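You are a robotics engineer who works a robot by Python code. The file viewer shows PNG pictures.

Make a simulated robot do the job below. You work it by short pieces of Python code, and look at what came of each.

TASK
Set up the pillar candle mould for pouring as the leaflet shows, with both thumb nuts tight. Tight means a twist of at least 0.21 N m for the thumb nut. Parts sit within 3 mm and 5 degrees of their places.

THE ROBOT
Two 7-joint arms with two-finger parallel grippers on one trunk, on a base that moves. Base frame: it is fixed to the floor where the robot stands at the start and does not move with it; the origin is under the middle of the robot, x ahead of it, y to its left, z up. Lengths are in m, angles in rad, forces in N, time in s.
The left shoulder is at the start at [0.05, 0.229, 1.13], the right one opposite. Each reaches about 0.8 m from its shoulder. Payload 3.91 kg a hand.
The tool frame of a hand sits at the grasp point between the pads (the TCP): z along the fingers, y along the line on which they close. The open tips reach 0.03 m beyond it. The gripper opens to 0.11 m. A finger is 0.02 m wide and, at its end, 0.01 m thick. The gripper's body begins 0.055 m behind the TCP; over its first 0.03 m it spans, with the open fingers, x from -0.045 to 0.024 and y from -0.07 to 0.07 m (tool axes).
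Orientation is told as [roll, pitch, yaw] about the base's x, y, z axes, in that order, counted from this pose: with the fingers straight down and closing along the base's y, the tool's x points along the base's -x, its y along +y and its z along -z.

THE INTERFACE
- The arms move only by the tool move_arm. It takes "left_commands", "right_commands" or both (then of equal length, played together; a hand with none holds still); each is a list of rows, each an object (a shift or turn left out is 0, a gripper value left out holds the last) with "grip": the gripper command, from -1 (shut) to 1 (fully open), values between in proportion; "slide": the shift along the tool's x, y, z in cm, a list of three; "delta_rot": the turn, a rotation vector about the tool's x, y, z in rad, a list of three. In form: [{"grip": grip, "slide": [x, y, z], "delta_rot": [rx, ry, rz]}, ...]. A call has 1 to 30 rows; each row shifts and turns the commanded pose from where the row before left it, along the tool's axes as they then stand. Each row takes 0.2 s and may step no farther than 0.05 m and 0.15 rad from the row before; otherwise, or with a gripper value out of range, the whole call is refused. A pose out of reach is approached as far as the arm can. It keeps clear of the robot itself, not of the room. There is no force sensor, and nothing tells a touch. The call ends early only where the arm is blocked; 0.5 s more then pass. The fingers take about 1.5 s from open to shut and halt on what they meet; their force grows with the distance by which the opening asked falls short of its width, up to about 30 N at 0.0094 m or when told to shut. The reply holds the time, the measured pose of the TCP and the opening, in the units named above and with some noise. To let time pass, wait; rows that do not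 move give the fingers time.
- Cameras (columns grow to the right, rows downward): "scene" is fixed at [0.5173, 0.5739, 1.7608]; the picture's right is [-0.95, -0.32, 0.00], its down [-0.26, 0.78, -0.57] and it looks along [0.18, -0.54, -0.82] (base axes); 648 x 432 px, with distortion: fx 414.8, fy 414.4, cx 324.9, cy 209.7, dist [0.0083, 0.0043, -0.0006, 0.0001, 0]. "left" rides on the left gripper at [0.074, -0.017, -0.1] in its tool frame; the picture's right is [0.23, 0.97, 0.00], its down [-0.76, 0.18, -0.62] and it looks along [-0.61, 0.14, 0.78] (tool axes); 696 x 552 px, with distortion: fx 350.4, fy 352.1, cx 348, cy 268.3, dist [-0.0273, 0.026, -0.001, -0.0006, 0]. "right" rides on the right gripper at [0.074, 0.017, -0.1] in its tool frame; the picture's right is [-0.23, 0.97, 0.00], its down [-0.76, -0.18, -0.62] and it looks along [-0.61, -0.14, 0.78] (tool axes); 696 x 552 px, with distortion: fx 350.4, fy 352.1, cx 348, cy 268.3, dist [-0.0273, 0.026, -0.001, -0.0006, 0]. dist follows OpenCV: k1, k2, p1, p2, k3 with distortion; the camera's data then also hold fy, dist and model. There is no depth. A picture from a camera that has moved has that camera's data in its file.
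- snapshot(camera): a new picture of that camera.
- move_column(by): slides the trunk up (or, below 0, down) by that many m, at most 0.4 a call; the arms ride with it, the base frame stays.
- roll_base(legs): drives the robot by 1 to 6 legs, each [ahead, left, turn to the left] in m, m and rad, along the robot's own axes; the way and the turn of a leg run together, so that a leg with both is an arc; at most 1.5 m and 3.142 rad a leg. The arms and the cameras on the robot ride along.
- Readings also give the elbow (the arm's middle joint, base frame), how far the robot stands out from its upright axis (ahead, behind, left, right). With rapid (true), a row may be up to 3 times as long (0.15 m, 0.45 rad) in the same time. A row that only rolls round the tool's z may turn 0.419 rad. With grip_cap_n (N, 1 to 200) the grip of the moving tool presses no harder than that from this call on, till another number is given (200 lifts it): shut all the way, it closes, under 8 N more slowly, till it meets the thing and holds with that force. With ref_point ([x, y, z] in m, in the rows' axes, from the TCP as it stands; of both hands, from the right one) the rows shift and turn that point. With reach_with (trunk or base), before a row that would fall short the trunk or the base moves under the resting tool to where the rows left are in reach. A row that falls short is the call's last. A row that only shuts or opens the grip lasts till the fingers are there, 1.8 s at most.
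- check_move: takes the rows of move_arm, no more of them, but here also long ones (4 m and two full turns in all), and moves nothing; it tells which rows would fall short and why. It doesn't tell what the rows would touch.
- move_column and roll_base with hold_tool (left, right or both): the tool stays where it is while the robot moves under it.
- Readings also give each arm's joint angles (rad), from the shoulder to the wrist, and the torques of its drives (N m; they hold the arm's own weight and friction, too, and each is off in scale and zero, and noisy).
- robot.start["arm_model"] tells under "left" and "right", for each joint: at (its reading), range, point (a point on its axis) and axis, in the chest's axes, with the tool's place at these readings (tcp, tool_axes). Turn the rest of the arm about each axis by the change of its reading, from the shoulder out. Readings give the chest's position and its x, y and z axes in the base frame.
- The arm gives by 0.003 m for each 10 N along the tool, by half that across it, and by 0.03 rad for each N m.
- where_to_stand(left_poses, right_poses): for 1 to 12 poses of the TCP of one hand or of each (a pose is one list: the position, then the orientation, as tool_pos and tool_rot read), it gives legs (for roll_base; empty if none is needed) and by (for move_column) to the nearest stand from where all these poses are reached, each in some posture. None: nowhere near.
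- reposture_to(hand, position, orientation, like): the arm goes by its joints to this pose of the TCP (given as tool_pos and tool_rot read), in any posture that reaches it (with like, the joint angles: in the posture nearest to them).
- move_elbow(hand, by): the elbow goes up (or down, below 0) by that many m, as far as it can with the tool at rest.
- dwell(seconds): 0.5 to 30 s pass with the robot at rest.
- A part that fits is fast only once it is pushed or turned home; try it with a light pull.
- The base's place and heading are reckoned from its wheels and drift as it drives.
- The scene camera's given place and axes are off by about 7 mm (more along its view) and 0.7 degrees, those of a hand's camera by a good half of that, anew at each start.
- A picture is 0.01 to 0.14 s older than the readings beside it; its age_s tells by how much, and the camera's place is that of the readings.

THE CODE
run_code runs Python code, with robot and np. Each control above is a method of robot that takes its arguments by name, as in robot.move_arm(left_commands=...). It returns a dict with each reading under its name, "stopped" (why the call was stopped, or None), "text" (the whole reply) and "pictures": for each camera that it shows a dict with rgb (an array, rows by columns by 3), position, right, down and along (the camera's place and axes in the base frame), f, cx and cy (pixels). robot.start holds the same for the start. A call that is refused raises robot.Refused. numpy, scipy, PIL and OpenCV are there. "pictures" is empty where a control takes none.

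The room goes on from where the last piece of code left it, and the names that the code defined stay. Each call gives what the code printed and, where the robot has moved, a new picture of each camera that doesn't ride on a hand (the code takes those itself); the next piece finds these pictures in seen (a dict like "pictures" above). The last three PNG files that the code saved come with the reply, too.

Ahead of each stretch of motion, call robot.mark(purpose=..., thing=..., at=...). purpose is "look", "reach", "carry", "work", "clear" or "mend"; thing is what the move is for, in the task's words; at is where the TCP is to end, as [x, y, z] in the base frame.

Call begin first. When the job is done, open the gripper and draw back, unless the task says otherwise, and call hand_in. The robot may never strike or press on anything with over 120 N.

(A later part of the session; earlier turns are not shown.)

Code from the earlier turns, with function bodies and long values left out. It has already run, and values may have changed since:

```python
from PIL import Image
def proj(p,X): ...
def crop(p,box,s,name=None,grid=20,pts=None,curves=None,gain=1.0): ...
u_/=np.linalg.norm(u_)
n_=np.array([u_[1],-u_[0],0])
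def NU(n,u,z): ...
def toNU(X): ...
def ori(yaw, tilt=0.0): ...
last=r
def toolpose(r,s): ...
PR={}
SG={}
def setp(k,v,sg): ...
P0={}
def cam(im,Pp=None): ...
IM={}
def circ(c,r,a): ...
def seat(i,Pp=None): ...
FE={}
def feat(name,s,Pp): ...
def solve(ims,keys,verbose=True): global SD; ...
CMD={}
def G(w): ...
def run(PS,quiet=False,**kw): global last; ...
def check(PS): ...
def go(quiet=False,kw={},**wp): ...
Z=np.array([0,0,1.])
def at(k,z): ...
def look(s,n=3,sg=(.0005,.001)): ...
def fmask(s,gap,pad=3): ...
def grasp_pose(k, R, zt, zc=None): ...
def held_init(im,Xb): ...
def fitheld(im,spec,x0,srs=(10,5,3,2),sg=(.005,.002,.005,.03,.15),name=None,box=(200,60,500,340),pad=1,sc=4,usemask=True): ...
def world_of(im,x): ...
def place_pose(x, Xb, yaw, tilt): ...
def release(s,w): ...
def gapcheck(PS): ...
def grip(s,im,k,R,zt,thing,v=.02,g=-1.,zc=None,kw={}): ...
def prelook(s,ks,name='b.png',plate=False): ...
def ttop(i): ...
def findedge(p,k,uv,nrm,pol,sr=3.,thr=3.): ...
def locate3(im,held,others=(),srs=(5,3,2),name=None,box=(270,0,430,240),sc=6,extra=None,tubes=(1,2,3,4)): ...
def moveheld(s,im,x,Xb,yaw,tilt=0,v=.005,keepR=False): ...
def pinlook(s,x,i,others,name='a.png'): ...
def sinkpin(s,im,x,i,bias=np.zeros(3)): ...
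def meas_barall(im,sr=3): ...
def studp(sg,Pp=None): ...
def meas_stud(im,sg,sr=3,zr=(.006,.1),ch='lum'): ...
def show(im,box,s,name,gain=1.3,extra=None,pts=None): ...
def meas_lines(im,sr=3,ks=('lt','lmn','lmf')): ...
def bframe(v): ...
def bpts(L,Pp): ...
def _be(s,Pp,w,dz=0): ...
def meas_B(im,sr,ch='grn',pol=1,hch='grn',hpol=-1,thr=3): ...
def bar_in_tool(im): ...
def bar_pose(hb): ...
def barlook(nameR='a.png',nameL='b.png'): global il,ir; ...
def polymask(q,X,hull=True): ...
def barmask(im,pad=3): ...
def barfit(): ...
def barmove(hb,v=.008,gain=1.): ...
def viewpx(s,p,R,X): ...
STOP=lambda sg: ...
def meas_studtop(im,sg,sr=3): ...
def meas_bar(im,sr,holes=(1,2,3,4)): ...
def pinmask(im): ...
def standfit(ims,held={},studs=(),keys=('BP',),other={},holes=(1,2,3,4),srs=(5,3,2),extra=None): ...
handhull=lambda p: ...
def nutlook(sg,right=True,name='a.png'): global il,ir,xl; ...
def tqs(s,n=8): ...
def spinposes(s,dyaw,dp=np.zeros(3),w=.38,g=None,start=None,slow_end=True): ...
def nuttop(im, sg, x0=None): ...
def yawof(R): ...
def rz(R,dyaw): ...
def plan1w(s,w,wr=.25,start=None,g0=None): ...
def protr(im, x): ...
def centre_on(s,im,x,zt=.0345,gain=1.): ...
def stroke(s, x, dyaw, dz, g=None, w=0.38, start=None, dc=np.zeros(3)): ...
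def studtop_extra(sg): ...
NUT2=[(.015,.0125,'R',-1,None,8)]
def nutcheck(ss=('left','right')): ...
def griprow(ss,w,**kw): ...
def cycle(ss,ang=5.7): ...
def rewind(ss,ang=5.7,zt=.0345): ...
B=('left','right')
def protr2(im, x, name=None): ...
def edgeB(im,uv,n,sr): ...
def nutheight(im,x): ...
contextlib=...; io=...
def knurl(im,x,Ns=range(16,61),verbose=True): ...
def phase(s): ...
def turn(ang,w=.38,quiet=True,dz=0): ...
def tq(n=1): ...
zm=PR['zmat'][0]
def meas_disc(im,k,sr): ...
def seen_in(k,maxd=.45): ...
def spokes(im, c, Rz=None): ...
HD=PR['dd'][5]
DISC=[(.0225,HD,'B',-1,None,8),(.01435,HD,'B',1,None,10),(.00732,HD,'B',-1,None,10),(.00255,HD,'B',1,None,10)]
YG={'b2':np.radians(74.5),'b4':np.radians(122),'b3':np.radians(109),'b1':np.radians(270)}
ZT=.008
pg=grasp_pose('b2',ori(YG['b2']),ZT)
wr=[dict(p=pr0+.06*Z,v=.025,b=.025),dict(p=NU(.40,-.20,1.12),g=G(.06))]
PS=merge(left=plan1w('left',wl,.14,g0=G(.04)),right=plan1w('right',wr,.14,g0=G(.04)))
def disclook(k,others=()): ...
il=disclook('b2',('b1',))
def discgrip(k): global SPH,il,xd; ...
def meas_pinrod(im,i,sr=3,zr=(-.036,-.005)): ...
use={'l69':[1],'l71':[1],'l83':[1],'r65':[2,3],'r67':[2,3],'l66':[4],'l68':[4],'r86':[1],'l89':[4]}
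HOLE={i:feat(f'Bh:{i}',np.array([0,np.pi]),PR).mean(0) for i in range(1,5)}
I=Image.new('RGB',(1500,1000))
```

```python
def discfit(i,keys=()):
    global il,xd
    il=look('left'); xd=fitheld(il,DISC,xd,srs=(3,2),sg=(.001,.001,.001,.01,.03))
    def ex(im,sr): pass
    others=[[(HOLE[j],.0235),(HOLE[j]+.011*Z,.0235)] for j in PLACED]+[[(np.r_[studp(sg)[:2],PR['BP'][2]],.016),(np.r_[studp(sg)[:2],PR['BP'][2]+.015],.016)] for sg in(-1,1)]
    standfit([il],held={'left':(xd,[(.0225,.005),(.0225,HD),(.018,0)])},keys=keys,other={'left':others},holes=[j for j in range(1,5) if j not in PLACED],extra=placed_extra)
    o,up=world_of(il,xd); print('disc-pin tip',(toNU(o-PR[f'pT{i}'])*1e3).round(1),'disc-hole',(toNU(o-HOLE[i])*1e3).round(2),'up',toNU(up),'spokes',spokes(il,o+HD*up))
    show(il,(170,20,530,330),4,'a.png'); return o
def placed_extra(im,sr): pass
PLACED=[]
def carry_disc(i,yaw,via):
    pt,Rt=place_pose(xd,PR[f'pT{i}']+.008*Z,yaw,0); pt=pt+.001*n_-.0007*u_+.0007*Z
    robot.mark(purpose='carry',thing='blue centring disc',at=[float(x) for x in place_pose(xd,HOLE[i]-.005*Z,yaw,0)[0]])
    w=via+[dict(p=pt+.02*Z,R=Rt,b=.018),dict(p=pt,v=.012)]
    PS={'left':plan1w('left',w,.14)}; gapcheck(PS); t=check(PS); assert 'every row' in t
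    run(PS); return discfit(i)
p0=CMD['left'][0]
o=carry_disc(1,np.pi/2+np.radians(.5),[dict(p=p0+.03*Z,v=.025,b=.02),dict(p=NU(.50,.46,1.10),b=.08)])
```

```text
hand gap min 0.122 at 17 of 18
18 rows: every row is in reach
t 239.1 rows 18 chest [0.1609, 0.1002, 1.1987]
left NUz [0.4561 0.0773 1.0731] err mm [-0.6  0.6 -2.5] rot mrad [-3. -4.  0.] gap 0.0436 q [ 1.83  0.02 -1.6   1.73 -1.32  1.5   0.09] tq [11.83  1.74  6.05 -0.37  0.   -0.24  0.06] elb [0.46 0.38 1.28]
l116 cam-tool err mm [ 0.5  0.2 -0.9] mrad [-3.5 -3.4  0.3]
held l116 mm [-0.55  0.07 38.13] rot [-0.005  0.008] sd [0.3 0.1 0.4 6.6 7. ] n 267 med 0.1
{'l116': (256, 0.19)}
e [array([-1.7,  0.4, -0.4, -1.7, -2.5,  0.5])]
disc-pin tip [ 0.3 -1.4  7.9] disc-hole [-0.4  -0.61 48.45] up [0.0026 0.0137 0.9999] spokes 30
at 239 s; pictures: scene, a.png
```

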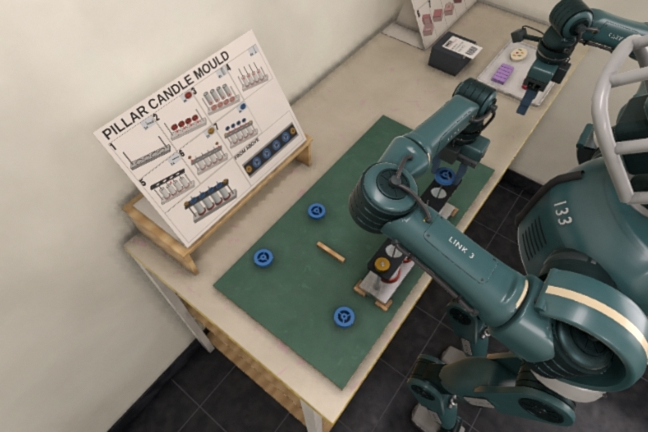

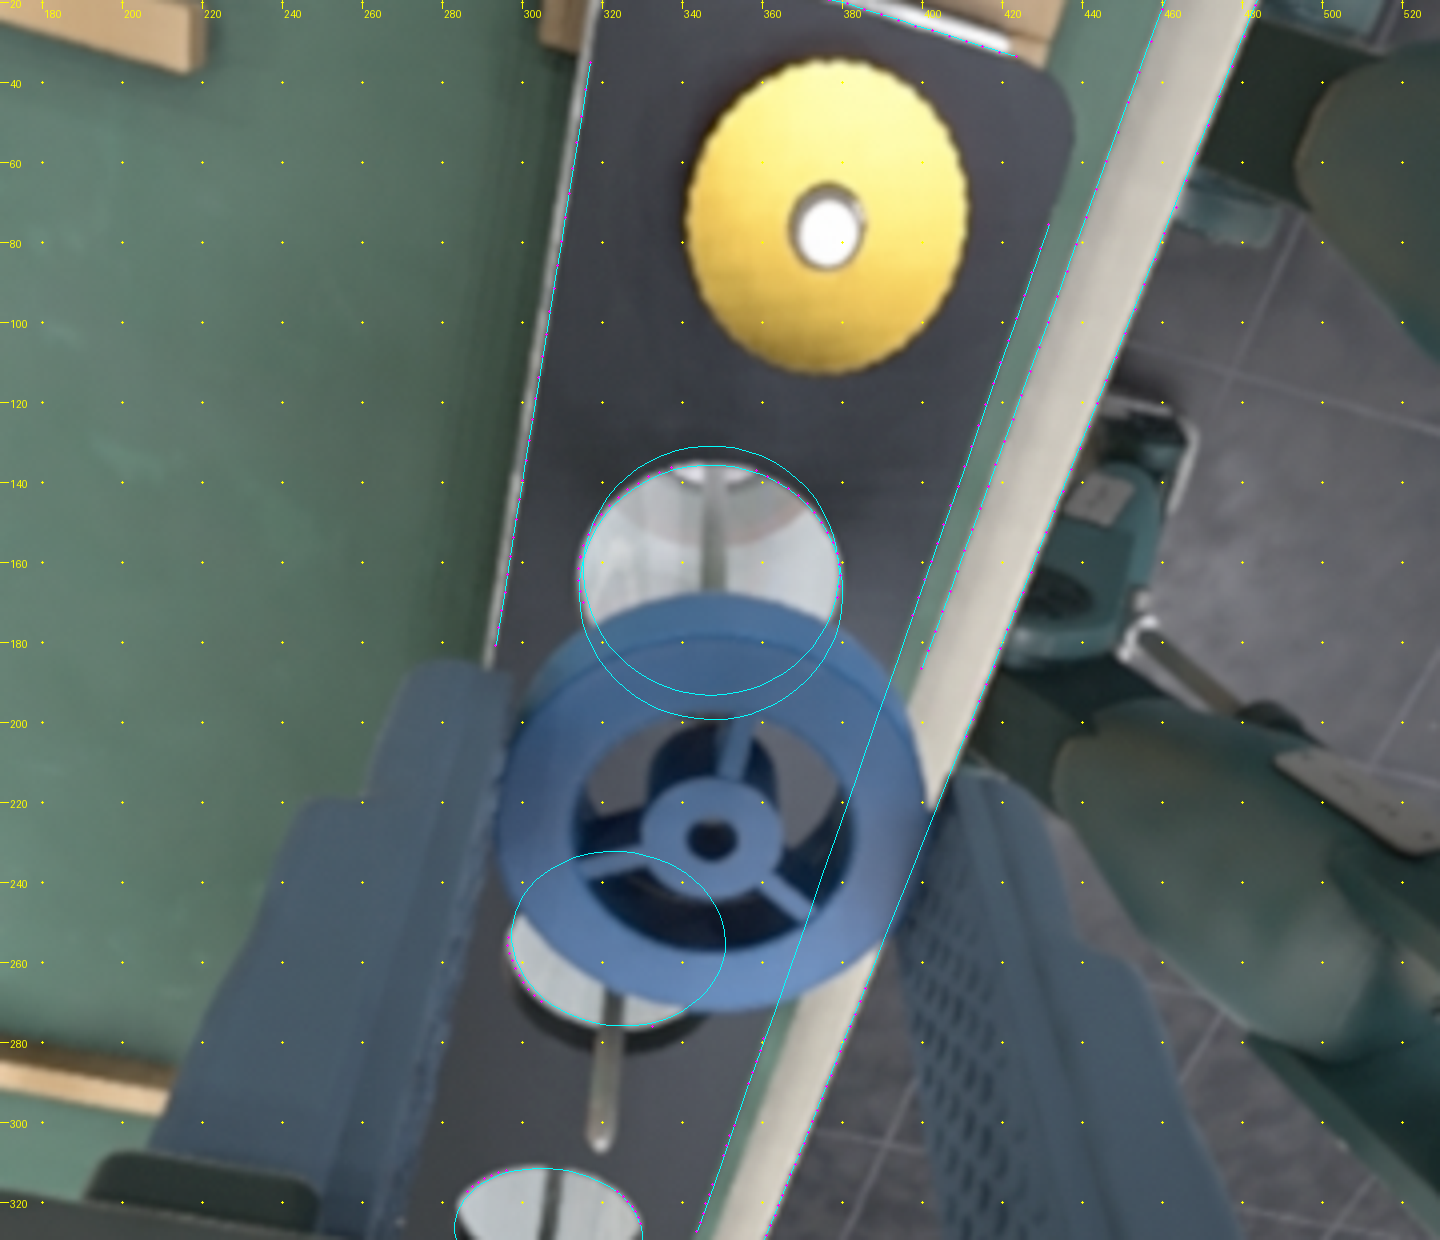

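```python
def zerr(r): return (toolpose(r,'left')[0]-CMD['left'][0])[2]
def thread_disc(i,stages=(-.008,-.016)):
    e0=zerr(last); T=PR[f'pT{i}']; mid=np.r_[(T[:2]*.6+HOLE[i][:2]*.4),T[2]]
    mv=lambda Xb,v: moveheld('left',il,xd,Xb,0,v=v,keepR=True)
    for j,h in enumerate(stages):
        w=[mv(mid+h*Z,.004)]
        if j==0: w=[dict(mv(mid+.003*Z,.004),b=.002)]+w
        r=go(left=w,quiet=True); d=zerr(r)-e0; print('stage',h,'yield mm',round(d*1e3,1))
        if d>.003: print('resistance'); return discfit(i)
    go(left=[mv(HOLE[i]+.0025*Z,.01)]); return discfit(i)
o=thread_disc(1)
```

```text
stage -0.008 yield mm 0.8
stage -0.016 yield mm 1.1
t 243.2 rows 5 chest [0.161, 0.1003, 1.1987]
left NUz [0.4564 0.0776 1.028 ] err mm [-0.7  0.3 -1.6] rot mrad [-3. -4.  0.] gap 0.0436 q [ 1.76  0.02 -1.68  1.76 -1.4   1.43  0.11] tq [11.97  1.11  6.23 -0.12  0.   -0.23  0.03] elb [0.46 0.38 1.26]
l117 cam-tool err mm [-0.7  0.  -1.8] mrad [-2.  -3.3  1.1]
held l117 mm [-0.54  0.04 38.07] rot [0.005 0.005] sd [0.3 0.1 0.4 5.9 7.1] n 185 med 0.15
{'l117': (161, 0.23)}
e [array([-1.7,  0.9,  0.2, -1.1, -2.9, -0.6])]
disc-pin tip [ -0.6  -0.3 -38.3] disc-hole [-1.25  0.47  2.23] up [-0.0075  0.0081  0.9999] spokes 102
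at 243 s; pictures: scene, a.png
```

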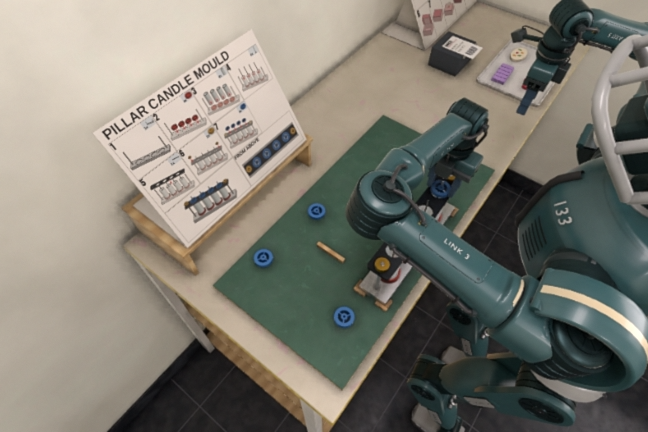

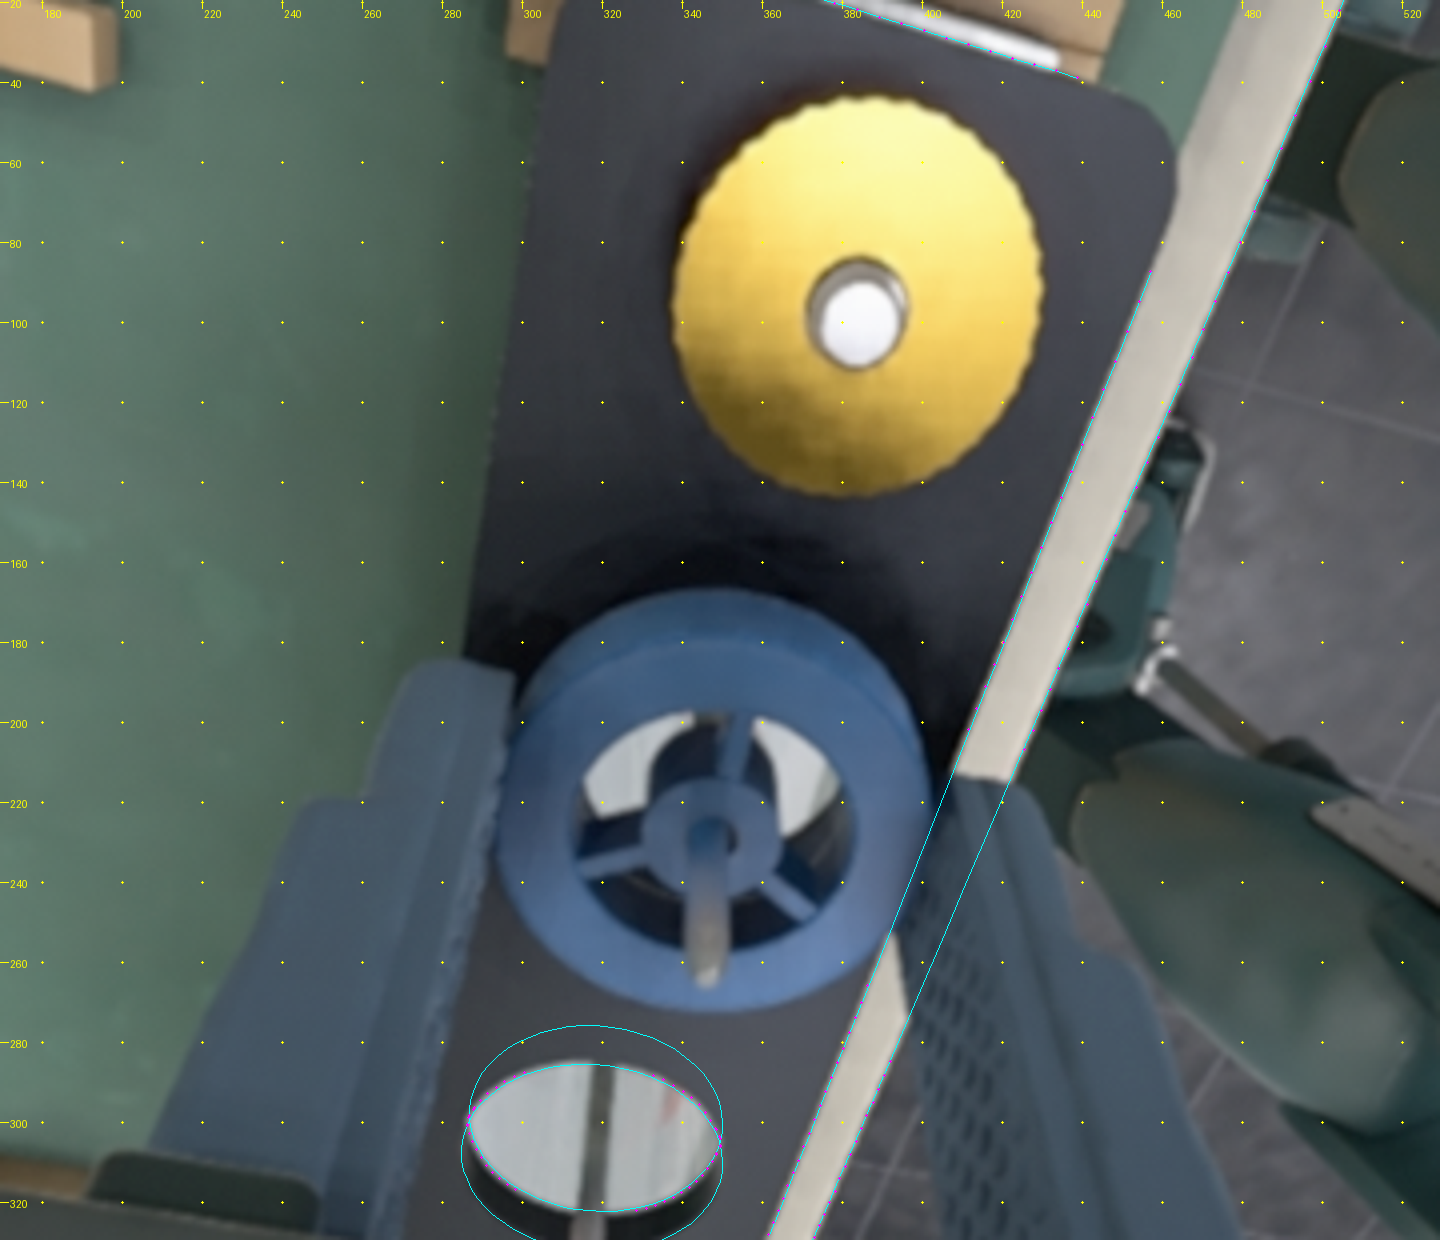

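```python
mv=lambda Xb,v: moveheld('left',il,xd,Xb,0,v=v,keepR=True)
go(left=[dict(mv(HOLE[1]+.0012*Z,.002),b=.0005),mv(HOLE[1]-.0065*Z,.003)])
o=discfit(1)
```

```text
t 244.6 rows 6 chest [0.1608, 0.1005, 1.1988]
left NUz [0.4569 0.0776 1.0215] err mm [-1.4  0.8  0.6] rot mrad [-3. -2.  0.] gap 0.0436 q [ 1.75  0.02 -1.69  1.75 -1.41  1.42  0.1 ] tq [10.59  0.43  4.9  -0.22  0.09 -0.25 -0.01] elb [0.47 0.37 1.25]
l118 cam-tool err mm [-1.7  1.9  0.5] mrad [-2.  -2.1 -0.3]
held l118 mm [-0.76 -0.   38.31] rot [0.003 0.002] sd [0.3 0.1 0.4 5.6 7.3] n 206 med 0.22
{'l118': (148, 0.24)}
e [array([-1.1, -1. ,  0.4, -2.1, -2.9,  0.7])]
disc-pin tip [  0.7  -0.5 -44.8] disc-hole [ 0.06  0.29 -4.24] up [-0.0044  0.0064  1.    ] spokes 110
at 245 s; pictures: scene, a.png
```

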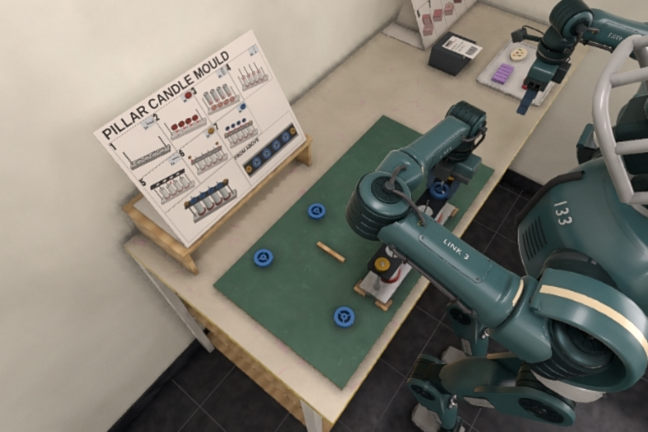

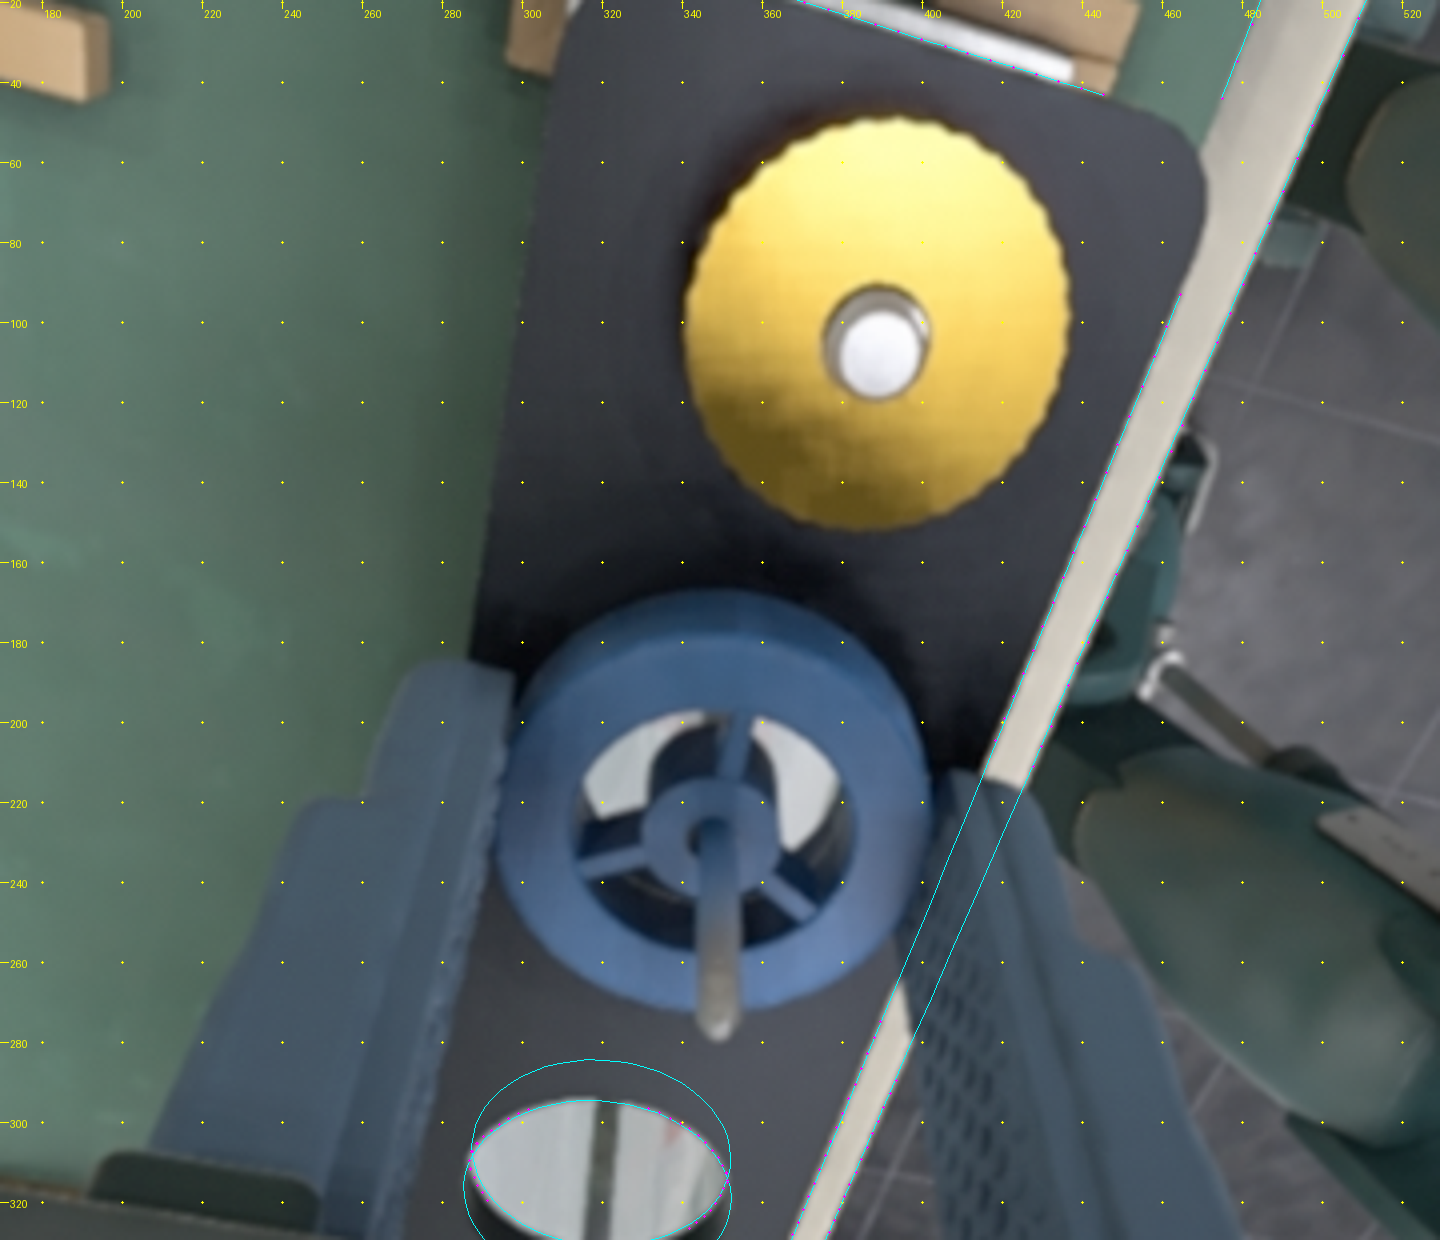

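```python
def relz(im,x,sg):
    with contextlib.redirect_stdout(io.StringIO()):
        x0=held_init(im,np.r_[PR[f'sT{sg}'][:2],PR['BP'][2]+.0142-.0125]); xn=fitheld(im,NUT2,x0,srs=(5,3,2),sg=(.002,.002,.002,.003,.003))
    print('   nut in tool',(xn[:3]*1e3).round(2),'nut top over disc top mm',round(((x[2]-HD)-(xn[2]-.0125))*1e3,2))
relz(il,xd,-1)
robot.mark(purpose='work',thing='blue centring disc',at=[float(x) for x in CMD['left'][0]])
go(left=[dict(p=CMD['left'][0]-.004*Z,v=.002)])
o=discfit(1); relz(il,xd,-1)
```

```text
nut in tool [49.49  1.37 31.82] nut top over disc top mm 4.18
t 245.7 rows 5 chest [0.1601, 0.1023, 1.199]
left NUz [0.457  0.0777 1.0214] err mm [-1.4  0.9  4.5] rot mrad [-7. -2.  0.] gap 0.0436 q [ 1.75  0.02 -1.69  1.75 -1.41  1.42  0.1 ] tq [ 8.72  1.24  2.28  0.16 -0.28 -0.35  0.02] elb [0.47 0.38 1.25]
l119 cam-tool err mm [-0.2  1.4  5.2] mrad [-4.4 -2.8  0.8]
held l119 mm [-0.91  0.05 38.42] rot [-0.    -0.004] sd [0.3 0.1 0.4 5.7 7.5] n 205 med 0.2
{'l119': (148, 0.22)}
e [array([-2.2, -0. , -0.1, -2.2, -1.6,  0.4])]
disc-pin tip [  0.7  -0.4 -44.8] disc-hole [ 0.07  0.39 -4.22] up [-0.0004  0.0032  1.    ] spokes 111
   nut in tool [49.46  1.36 31.91] nut top over disc top mm 4.21
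at 246 s; pictures: scene, a.png
```

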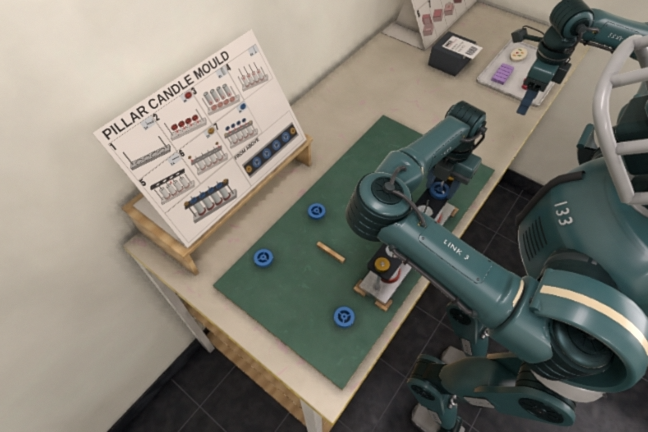

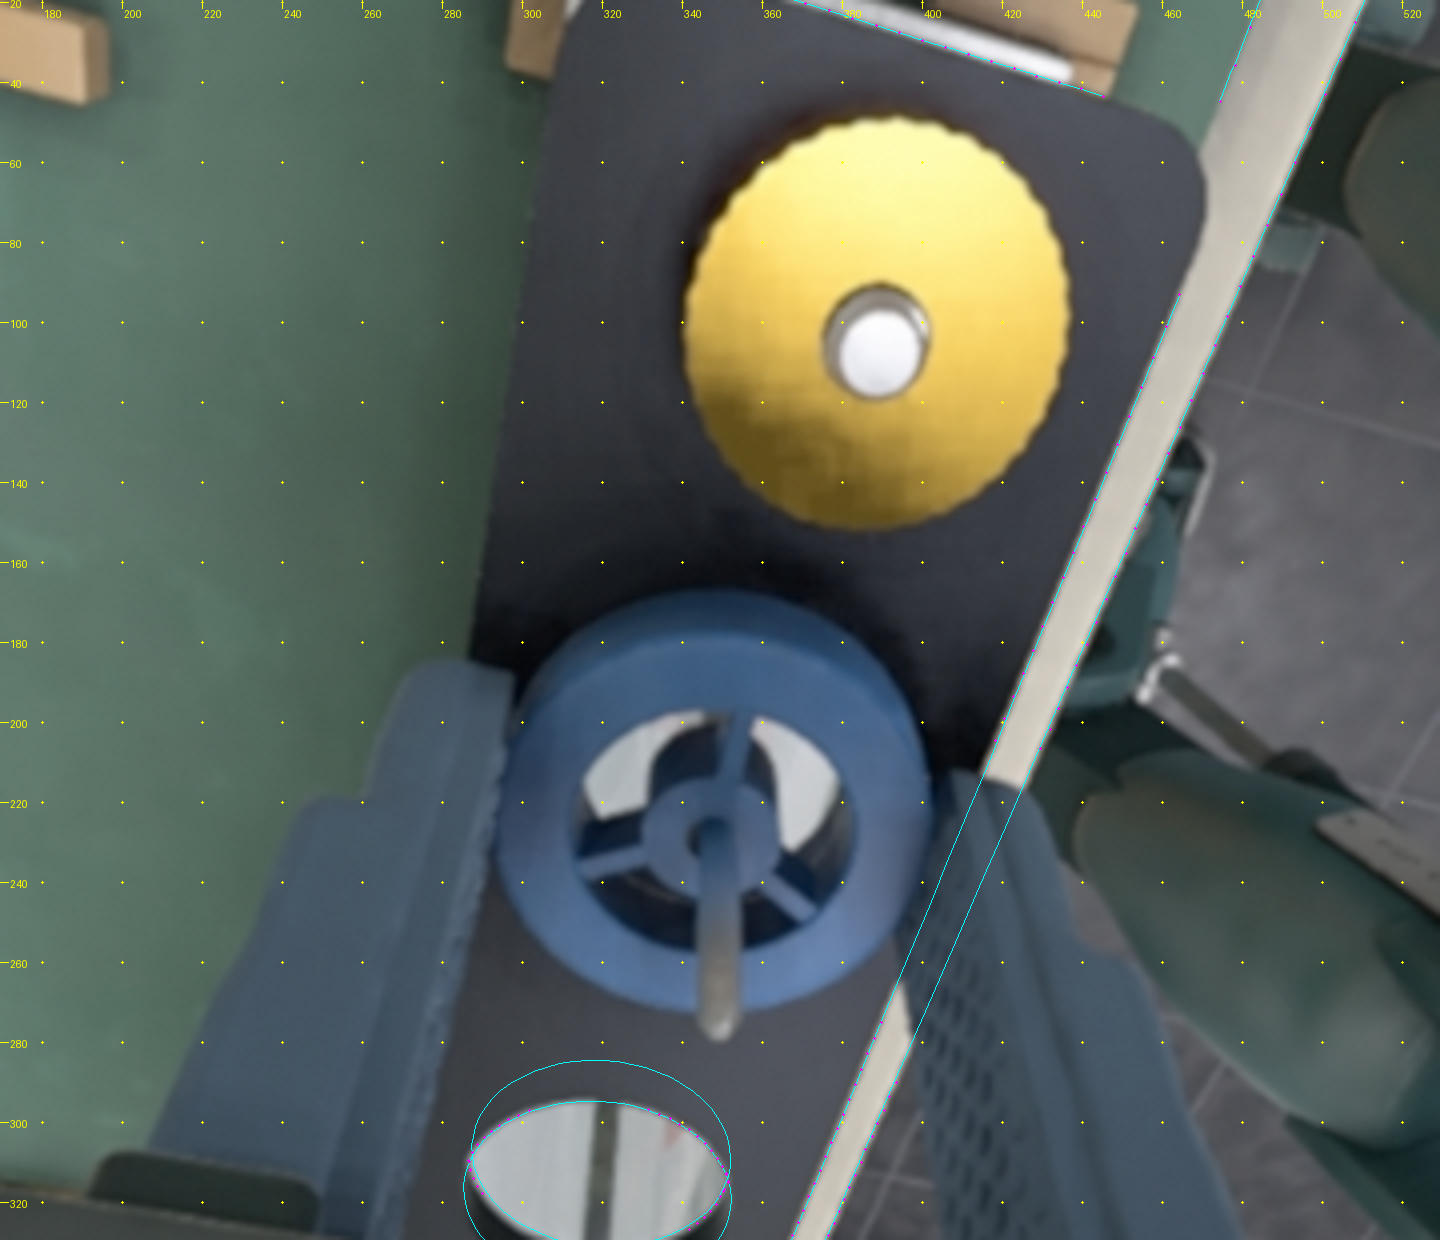

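```python
pseat=CMD['left'][0].copy()
go(left=[dict(p=pseat+.0077*Z,v=.003)])
o=discfit(1); relz(il,xd,-1)
```

```text
t 247.1 rows 5 chest [0.161, 0.1007, 1.1996]
left NUz [0.456  0.0772 1.022 ] err mm [-2.3  0.3 -2.6] rot mrad [-3. -4.  0.] gap 0.0436 q [ 1.75  0.02 -1.69  1.75 -1.41  1.42  0.11] tq [12.7   1.48  6.42 -0.29  0.08 -0.15  0.02] elb [0.46 0.38 1.25]
l120 cam-tool err mm [-0.6  0.4 -2.3] mrad [-2.8 -3.2  0.1]
held l120 mm [-1.02  0.08 38.55] rot [-0.002 -0.007] sd [0.3 0.1 0.4 5.7 7.5] n 205 med 0.2
{'l120': (153, 0.25)}
e [array([-1.8,  0.7,  0.5, -1.5, -2.8,  0.5])]
disc-pin tip [  0.6  -0.3 -44. ] disc-hole [-0.09  0.49 -3.47] up [-0.0002 -0.0018  1.    ] spokes 110
   nut in tool [49.44  1.23 32.81] nut top over disc top mm 3.43
at 247 s; pictures: scene, a.png
```

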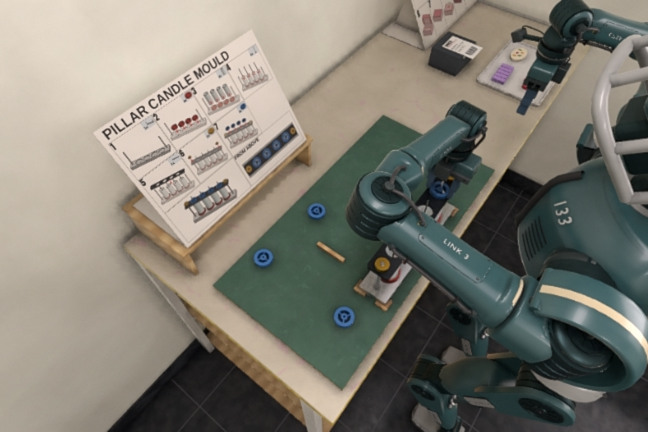

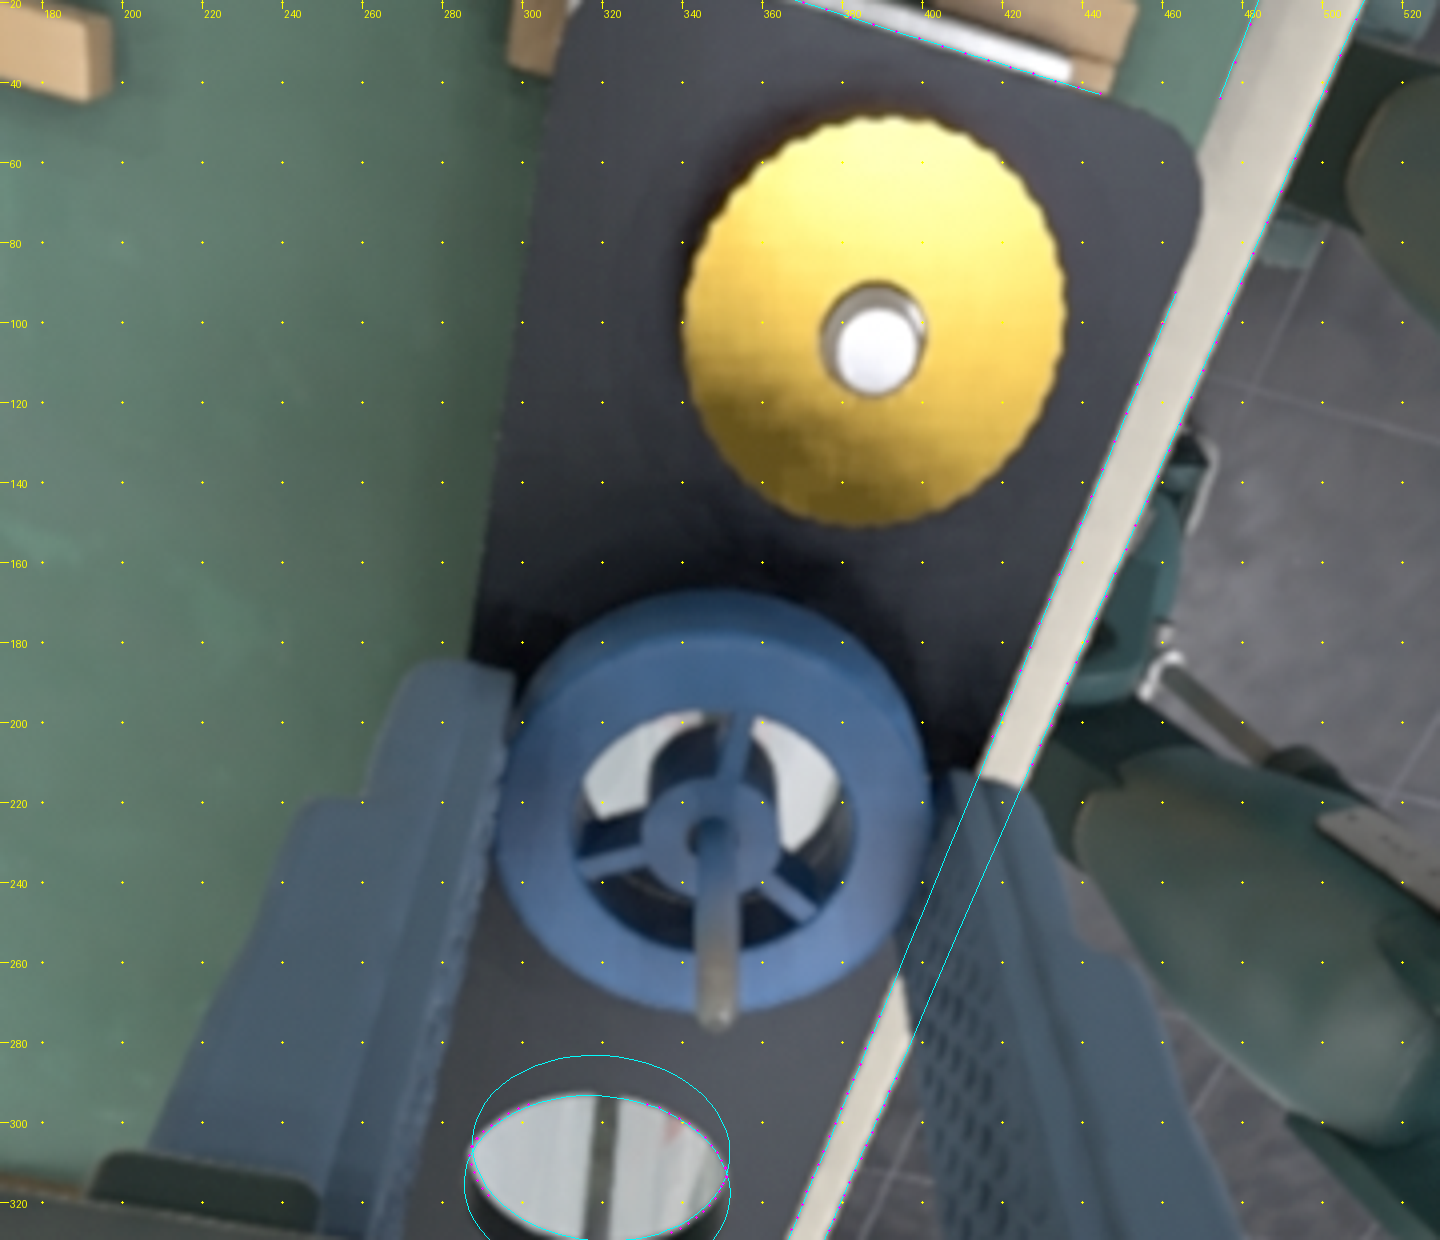

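```python
def leave_and_reach(k,via,open_to=.058,rise=.06,dry=False):
    p0=CMD['left'][0]; R=ori(YG[k]); pg=grasp_pose(k,R,ZT)
    w=[dict(p=p0+rise*Z,v=.025,b=.012)]+via+[dict(p=pg+.075*Z,R=R,g=G(.066),b=.04),dict(p=pg+.032*Z,v=.025)]
    PS={'left':plan1w('left',w,.14,g0=G(open_to))}
    if dry: return PS,pg
    t=check({'left':PS['left']+[(pg,R,G(.066))]}); assert 'every row' in t
    robot.mark(purpose='clear',thing='blue centring disc',at=[float(x) for x in p0+rise*Z]); release('left',open_to)
    robot.mark(purpose='reach',thing='blue centring disc',at=[float(x) for x in pg]); run(PS)
    return disclook(k)
PS,pg=leave_and_reach('b4',[dict(p=NU(.53,.19,1.08),R=ori(1.75),b=.06)],dry=True)
t=check({'left':PS['left']+[(pg,ori(YG['b4']),0)]})
if 'every row' in t:
    go(left=[dict(p=pseat+.004*Z,v=.003)],quiet=True); PLACED.append(1)
    il=leave_and_reach('b4',[dict(p=NU(.53,.19,1.08),R=ori(1.75),b=.06)])
```

```text
18 rows: every row is in reach
18 rows: every row is in reach
t 252.5 rows 17 chest [0.161, 0.1007, 1.2]
left NUz [0.7174 0.4256 0.9298] err mm [-1.3  1.3 -3.1] rot mrad [0. 0. 0.] gap 0.066 q [ 1.51  0.48 -1.75  0.91 -1.48  1.37 -0.63] tq [17.19  0.87  4.82  0.33  0.08 -0.23  0.05] elb [0.44 0.51 1.18]
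l121 cam-tool err mm [ 0.2  0.7 -2.1] mrad [1.6 0.7 4.4]
{'l121': (272, 0.1)}
e [-0.2  0.1  0.4  0.3  0.2  0.1] b4 [0.7191 0.4245 0.    ] spokes 63
at 253 s; pictures: scene, b.png
```

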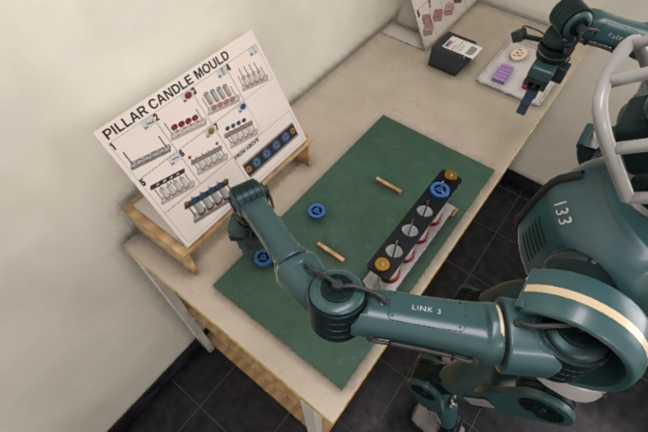

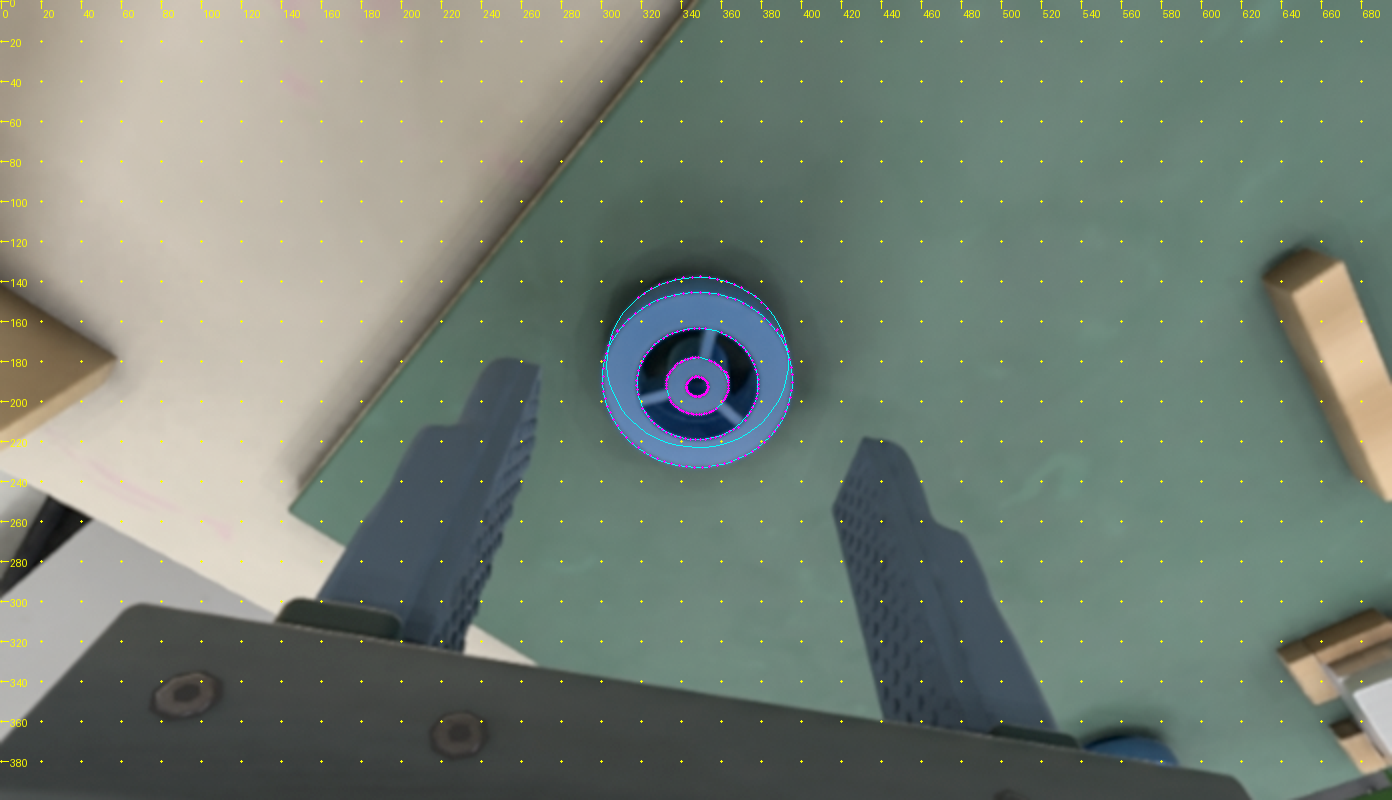

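```python
for i in range(1,5):
    setp(f'dT{i}',HOLE[i]+.0103*Z,[.001,.001,.002])
    for j,nm in enumerate('OIHC'): FE[f'P{nm}{i}']=(lambda s,Pp,i=i,j=j: circ(Pp[f'dT{i}'],Pp['dd'][j],s))
discgrip('b4')
assert .042<last['left_finger_gap']<.046
p0=CMD['left'][0]
o=carry_disc(4,np.radians(89),[dict(p=p0+.03*Z,v=.025,b=.02),dict(p=NU(.62,.37,1.085),R=ori(1.85),b=.07)])
```

```text
t 254.9 rows 6 chest [0.161, 0.1007, 1.2]
left NUz [0.7182 0.4248 0.9005] err mm [-0.9  1.  -2.1] rot mrad [ 2. -1. -2.] gap 0.0439 q [ 1.46  0.46 -1.76  0.87 -1.5   1.32 -0.65] tq [17.15  1.13  4.82  0.21  0.1  -0.13  0.  ] elb [0.44 0.51 1.17]
l122 cam-tool err mm [-0.  -0.1 -1.4] mrad [ 1.7 -0.2 -2.6]
held l122 mm [-0.36  0.17 38.11] rot [-0.003 -0.005] sd [0.3 0.1 0.3 5.2 6.1] n 322 med 0.13
disc [0.7188 0.4239 0.8632] up [ 0.0039 -0.0023  1.    ] spokes 62
hand gap min 0.318 at 13 of 14
14 rows: every row is in reach
t 258.2 rows 14 chest [0.1617, 0.0999, 1.2022]
left NUz [0.4567 0.276  1.0734] err mm [-0.3 -0.  -1.6] rot mrad [-3. -1. -2.] gap 0.0439 q [ 1.86  0.7  -1.65  2.18 -1.34  1.52 -0.16] tq [10.86 -0.21  5.55 -0.37 -0.01 -0.24  0.04] elb [0.39 0.57 1.27]
l123 cam-tool err mm [-2.2  1.4 -2.4] mrad [-3.7  0.1  2.1]
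held l123 mm [-0.01  0.08 37.59] rot [-0.003 -0.006] sd [0.3 0.1 0.3 5.9 6.7] n 284 med 0.1
{'l123': (229, 0.14)}
e [array([-1. , -0.8, -0. , -1.3, -2.2, -1.3])]
disc-pin tip [-1.4 -0.9  6.7] disc-hole [-1.47  0.13 47.3 ] up [-0.0026  0.0024  1.    ] spokes 29
at 258 s; pictures: scene, a.png
```

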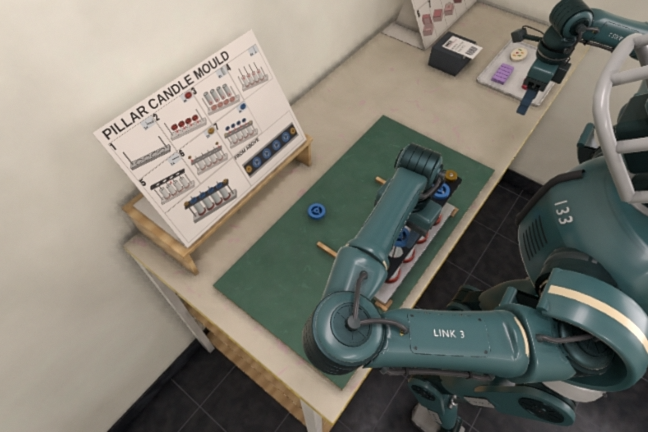

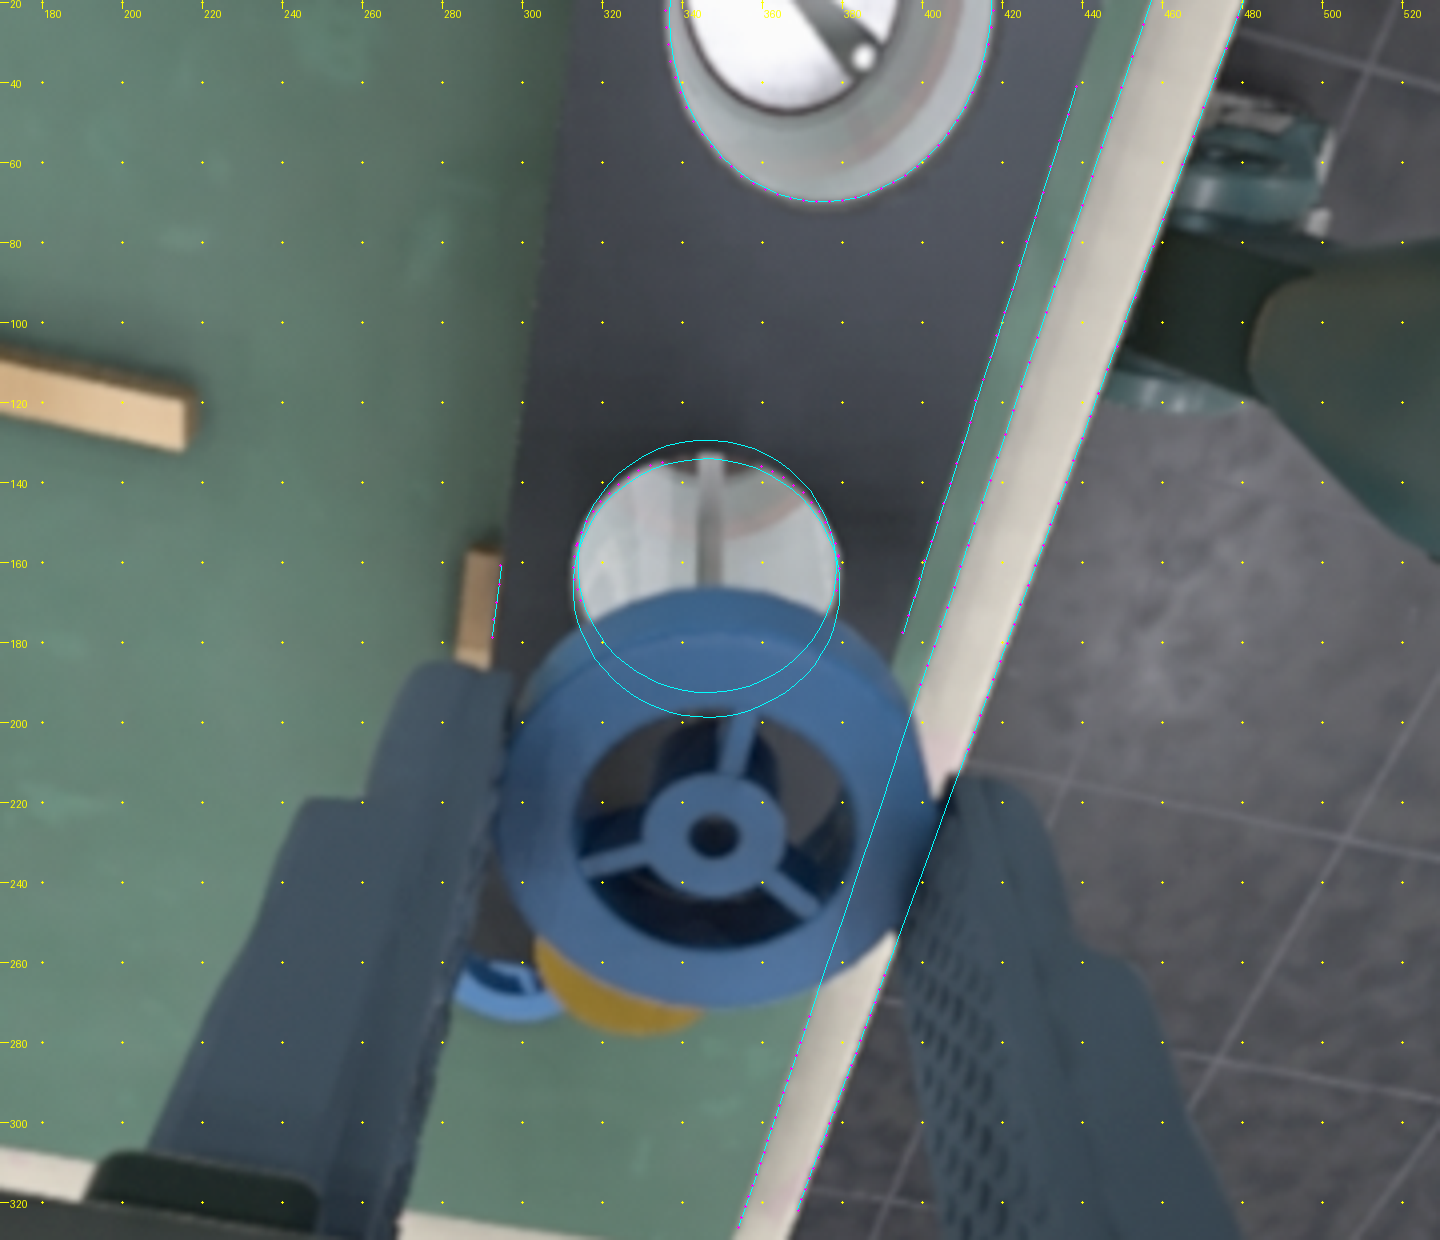

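```python
def seat_disc(i):
    o,up=world_of(il,xd); d=o-HOLE[i]
    assert np.linalg.norm(d[:2])<.0025 and 0<d[2]<.005, d
    mv=lambda Xb,v: moveheld('left',il,xd,Xb,0,v=v,keepR=True)
    go(left=[dict(mv(HOLE[i]+.0012*Z,.002),b=.0005),mv(HOLE[i]-.0078*Z,.003)])
    return discfit(i)
o=thread_disc(4,stages=(-.012,))
o=seat_disc(4)
```

```text
stage -0.012 yield mm 0.1
t 261.0 rows 5 chest [0.1617, 0.0999, 1.2022]
left NUz [0.4577 0.2771 1.0278] err mm [-0.7  1.2 -2.4] rot mrad [-3. -1. -2.] gap 0.0439 q [ 1.76  0.7  -1.72  2.2  -1.46  1.46 -0.15] tq [11.08  0.44  5.76  0.15  0.02 -0.23  0.04] elb [0.4  0.57 1.25]
l124 cam-tool err mm [-0.5  1.8 -2. ] mrad [-3.8  1.7  1.8]
held l124 mm [-0.03  0.07 37.56] rot [-0.001 -0.005] sd [0.3 0.1 0.4 5.5 7.2] n 188 med 0.17
{'l124': (126, 0.28)}
e [array([-1.8, -0.8, -0.5, -2.1, -2.8, -0.5])]
disc-pin tip [  1.   -1.  -38.2] disc-hole [0.96 0.07 2.42] up [-0.0036  0.0043  1.    ] spokes 105
t 262.3 rows 6 chest [0.1615, 0.0999, 1.2023]
left NUz [0.4558 0.2755 1.0205] err mm [-1.7 -0.3  0.6] rot mrad [-1. -1. -2.] gap 0.0439 q [ 1.75  0.69 -1.73  2.2  -1.48  1.45 -0.14] tq [ 9.18 -0.61  4.42  0.07  0.08 -0.34  0.  ] elb [0.4  0.57 1.24]
l125 cam-tool err mm [0.  0.3 0.4] mrad [-2.5  0.   2.6]
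held l125 mm [-0.1   0.05 37.59] rot [-0.    -0.012] sd [0.3 0.1 0.4 5.3 7.3] n 204 med 0.22
{'l125': (128, 0.22)}
e [array([-2. , -0.1,  0.1, -1.4, -1.9, -0.7])]
disc-pin tip [  0.2  -1.8 -45.4] disc-hole [ 0.12 -0.71 -4.84] up [-0.0054 -0.0037  1.    ] spokes 107
at 262 s; pictures: scene, a.png
```

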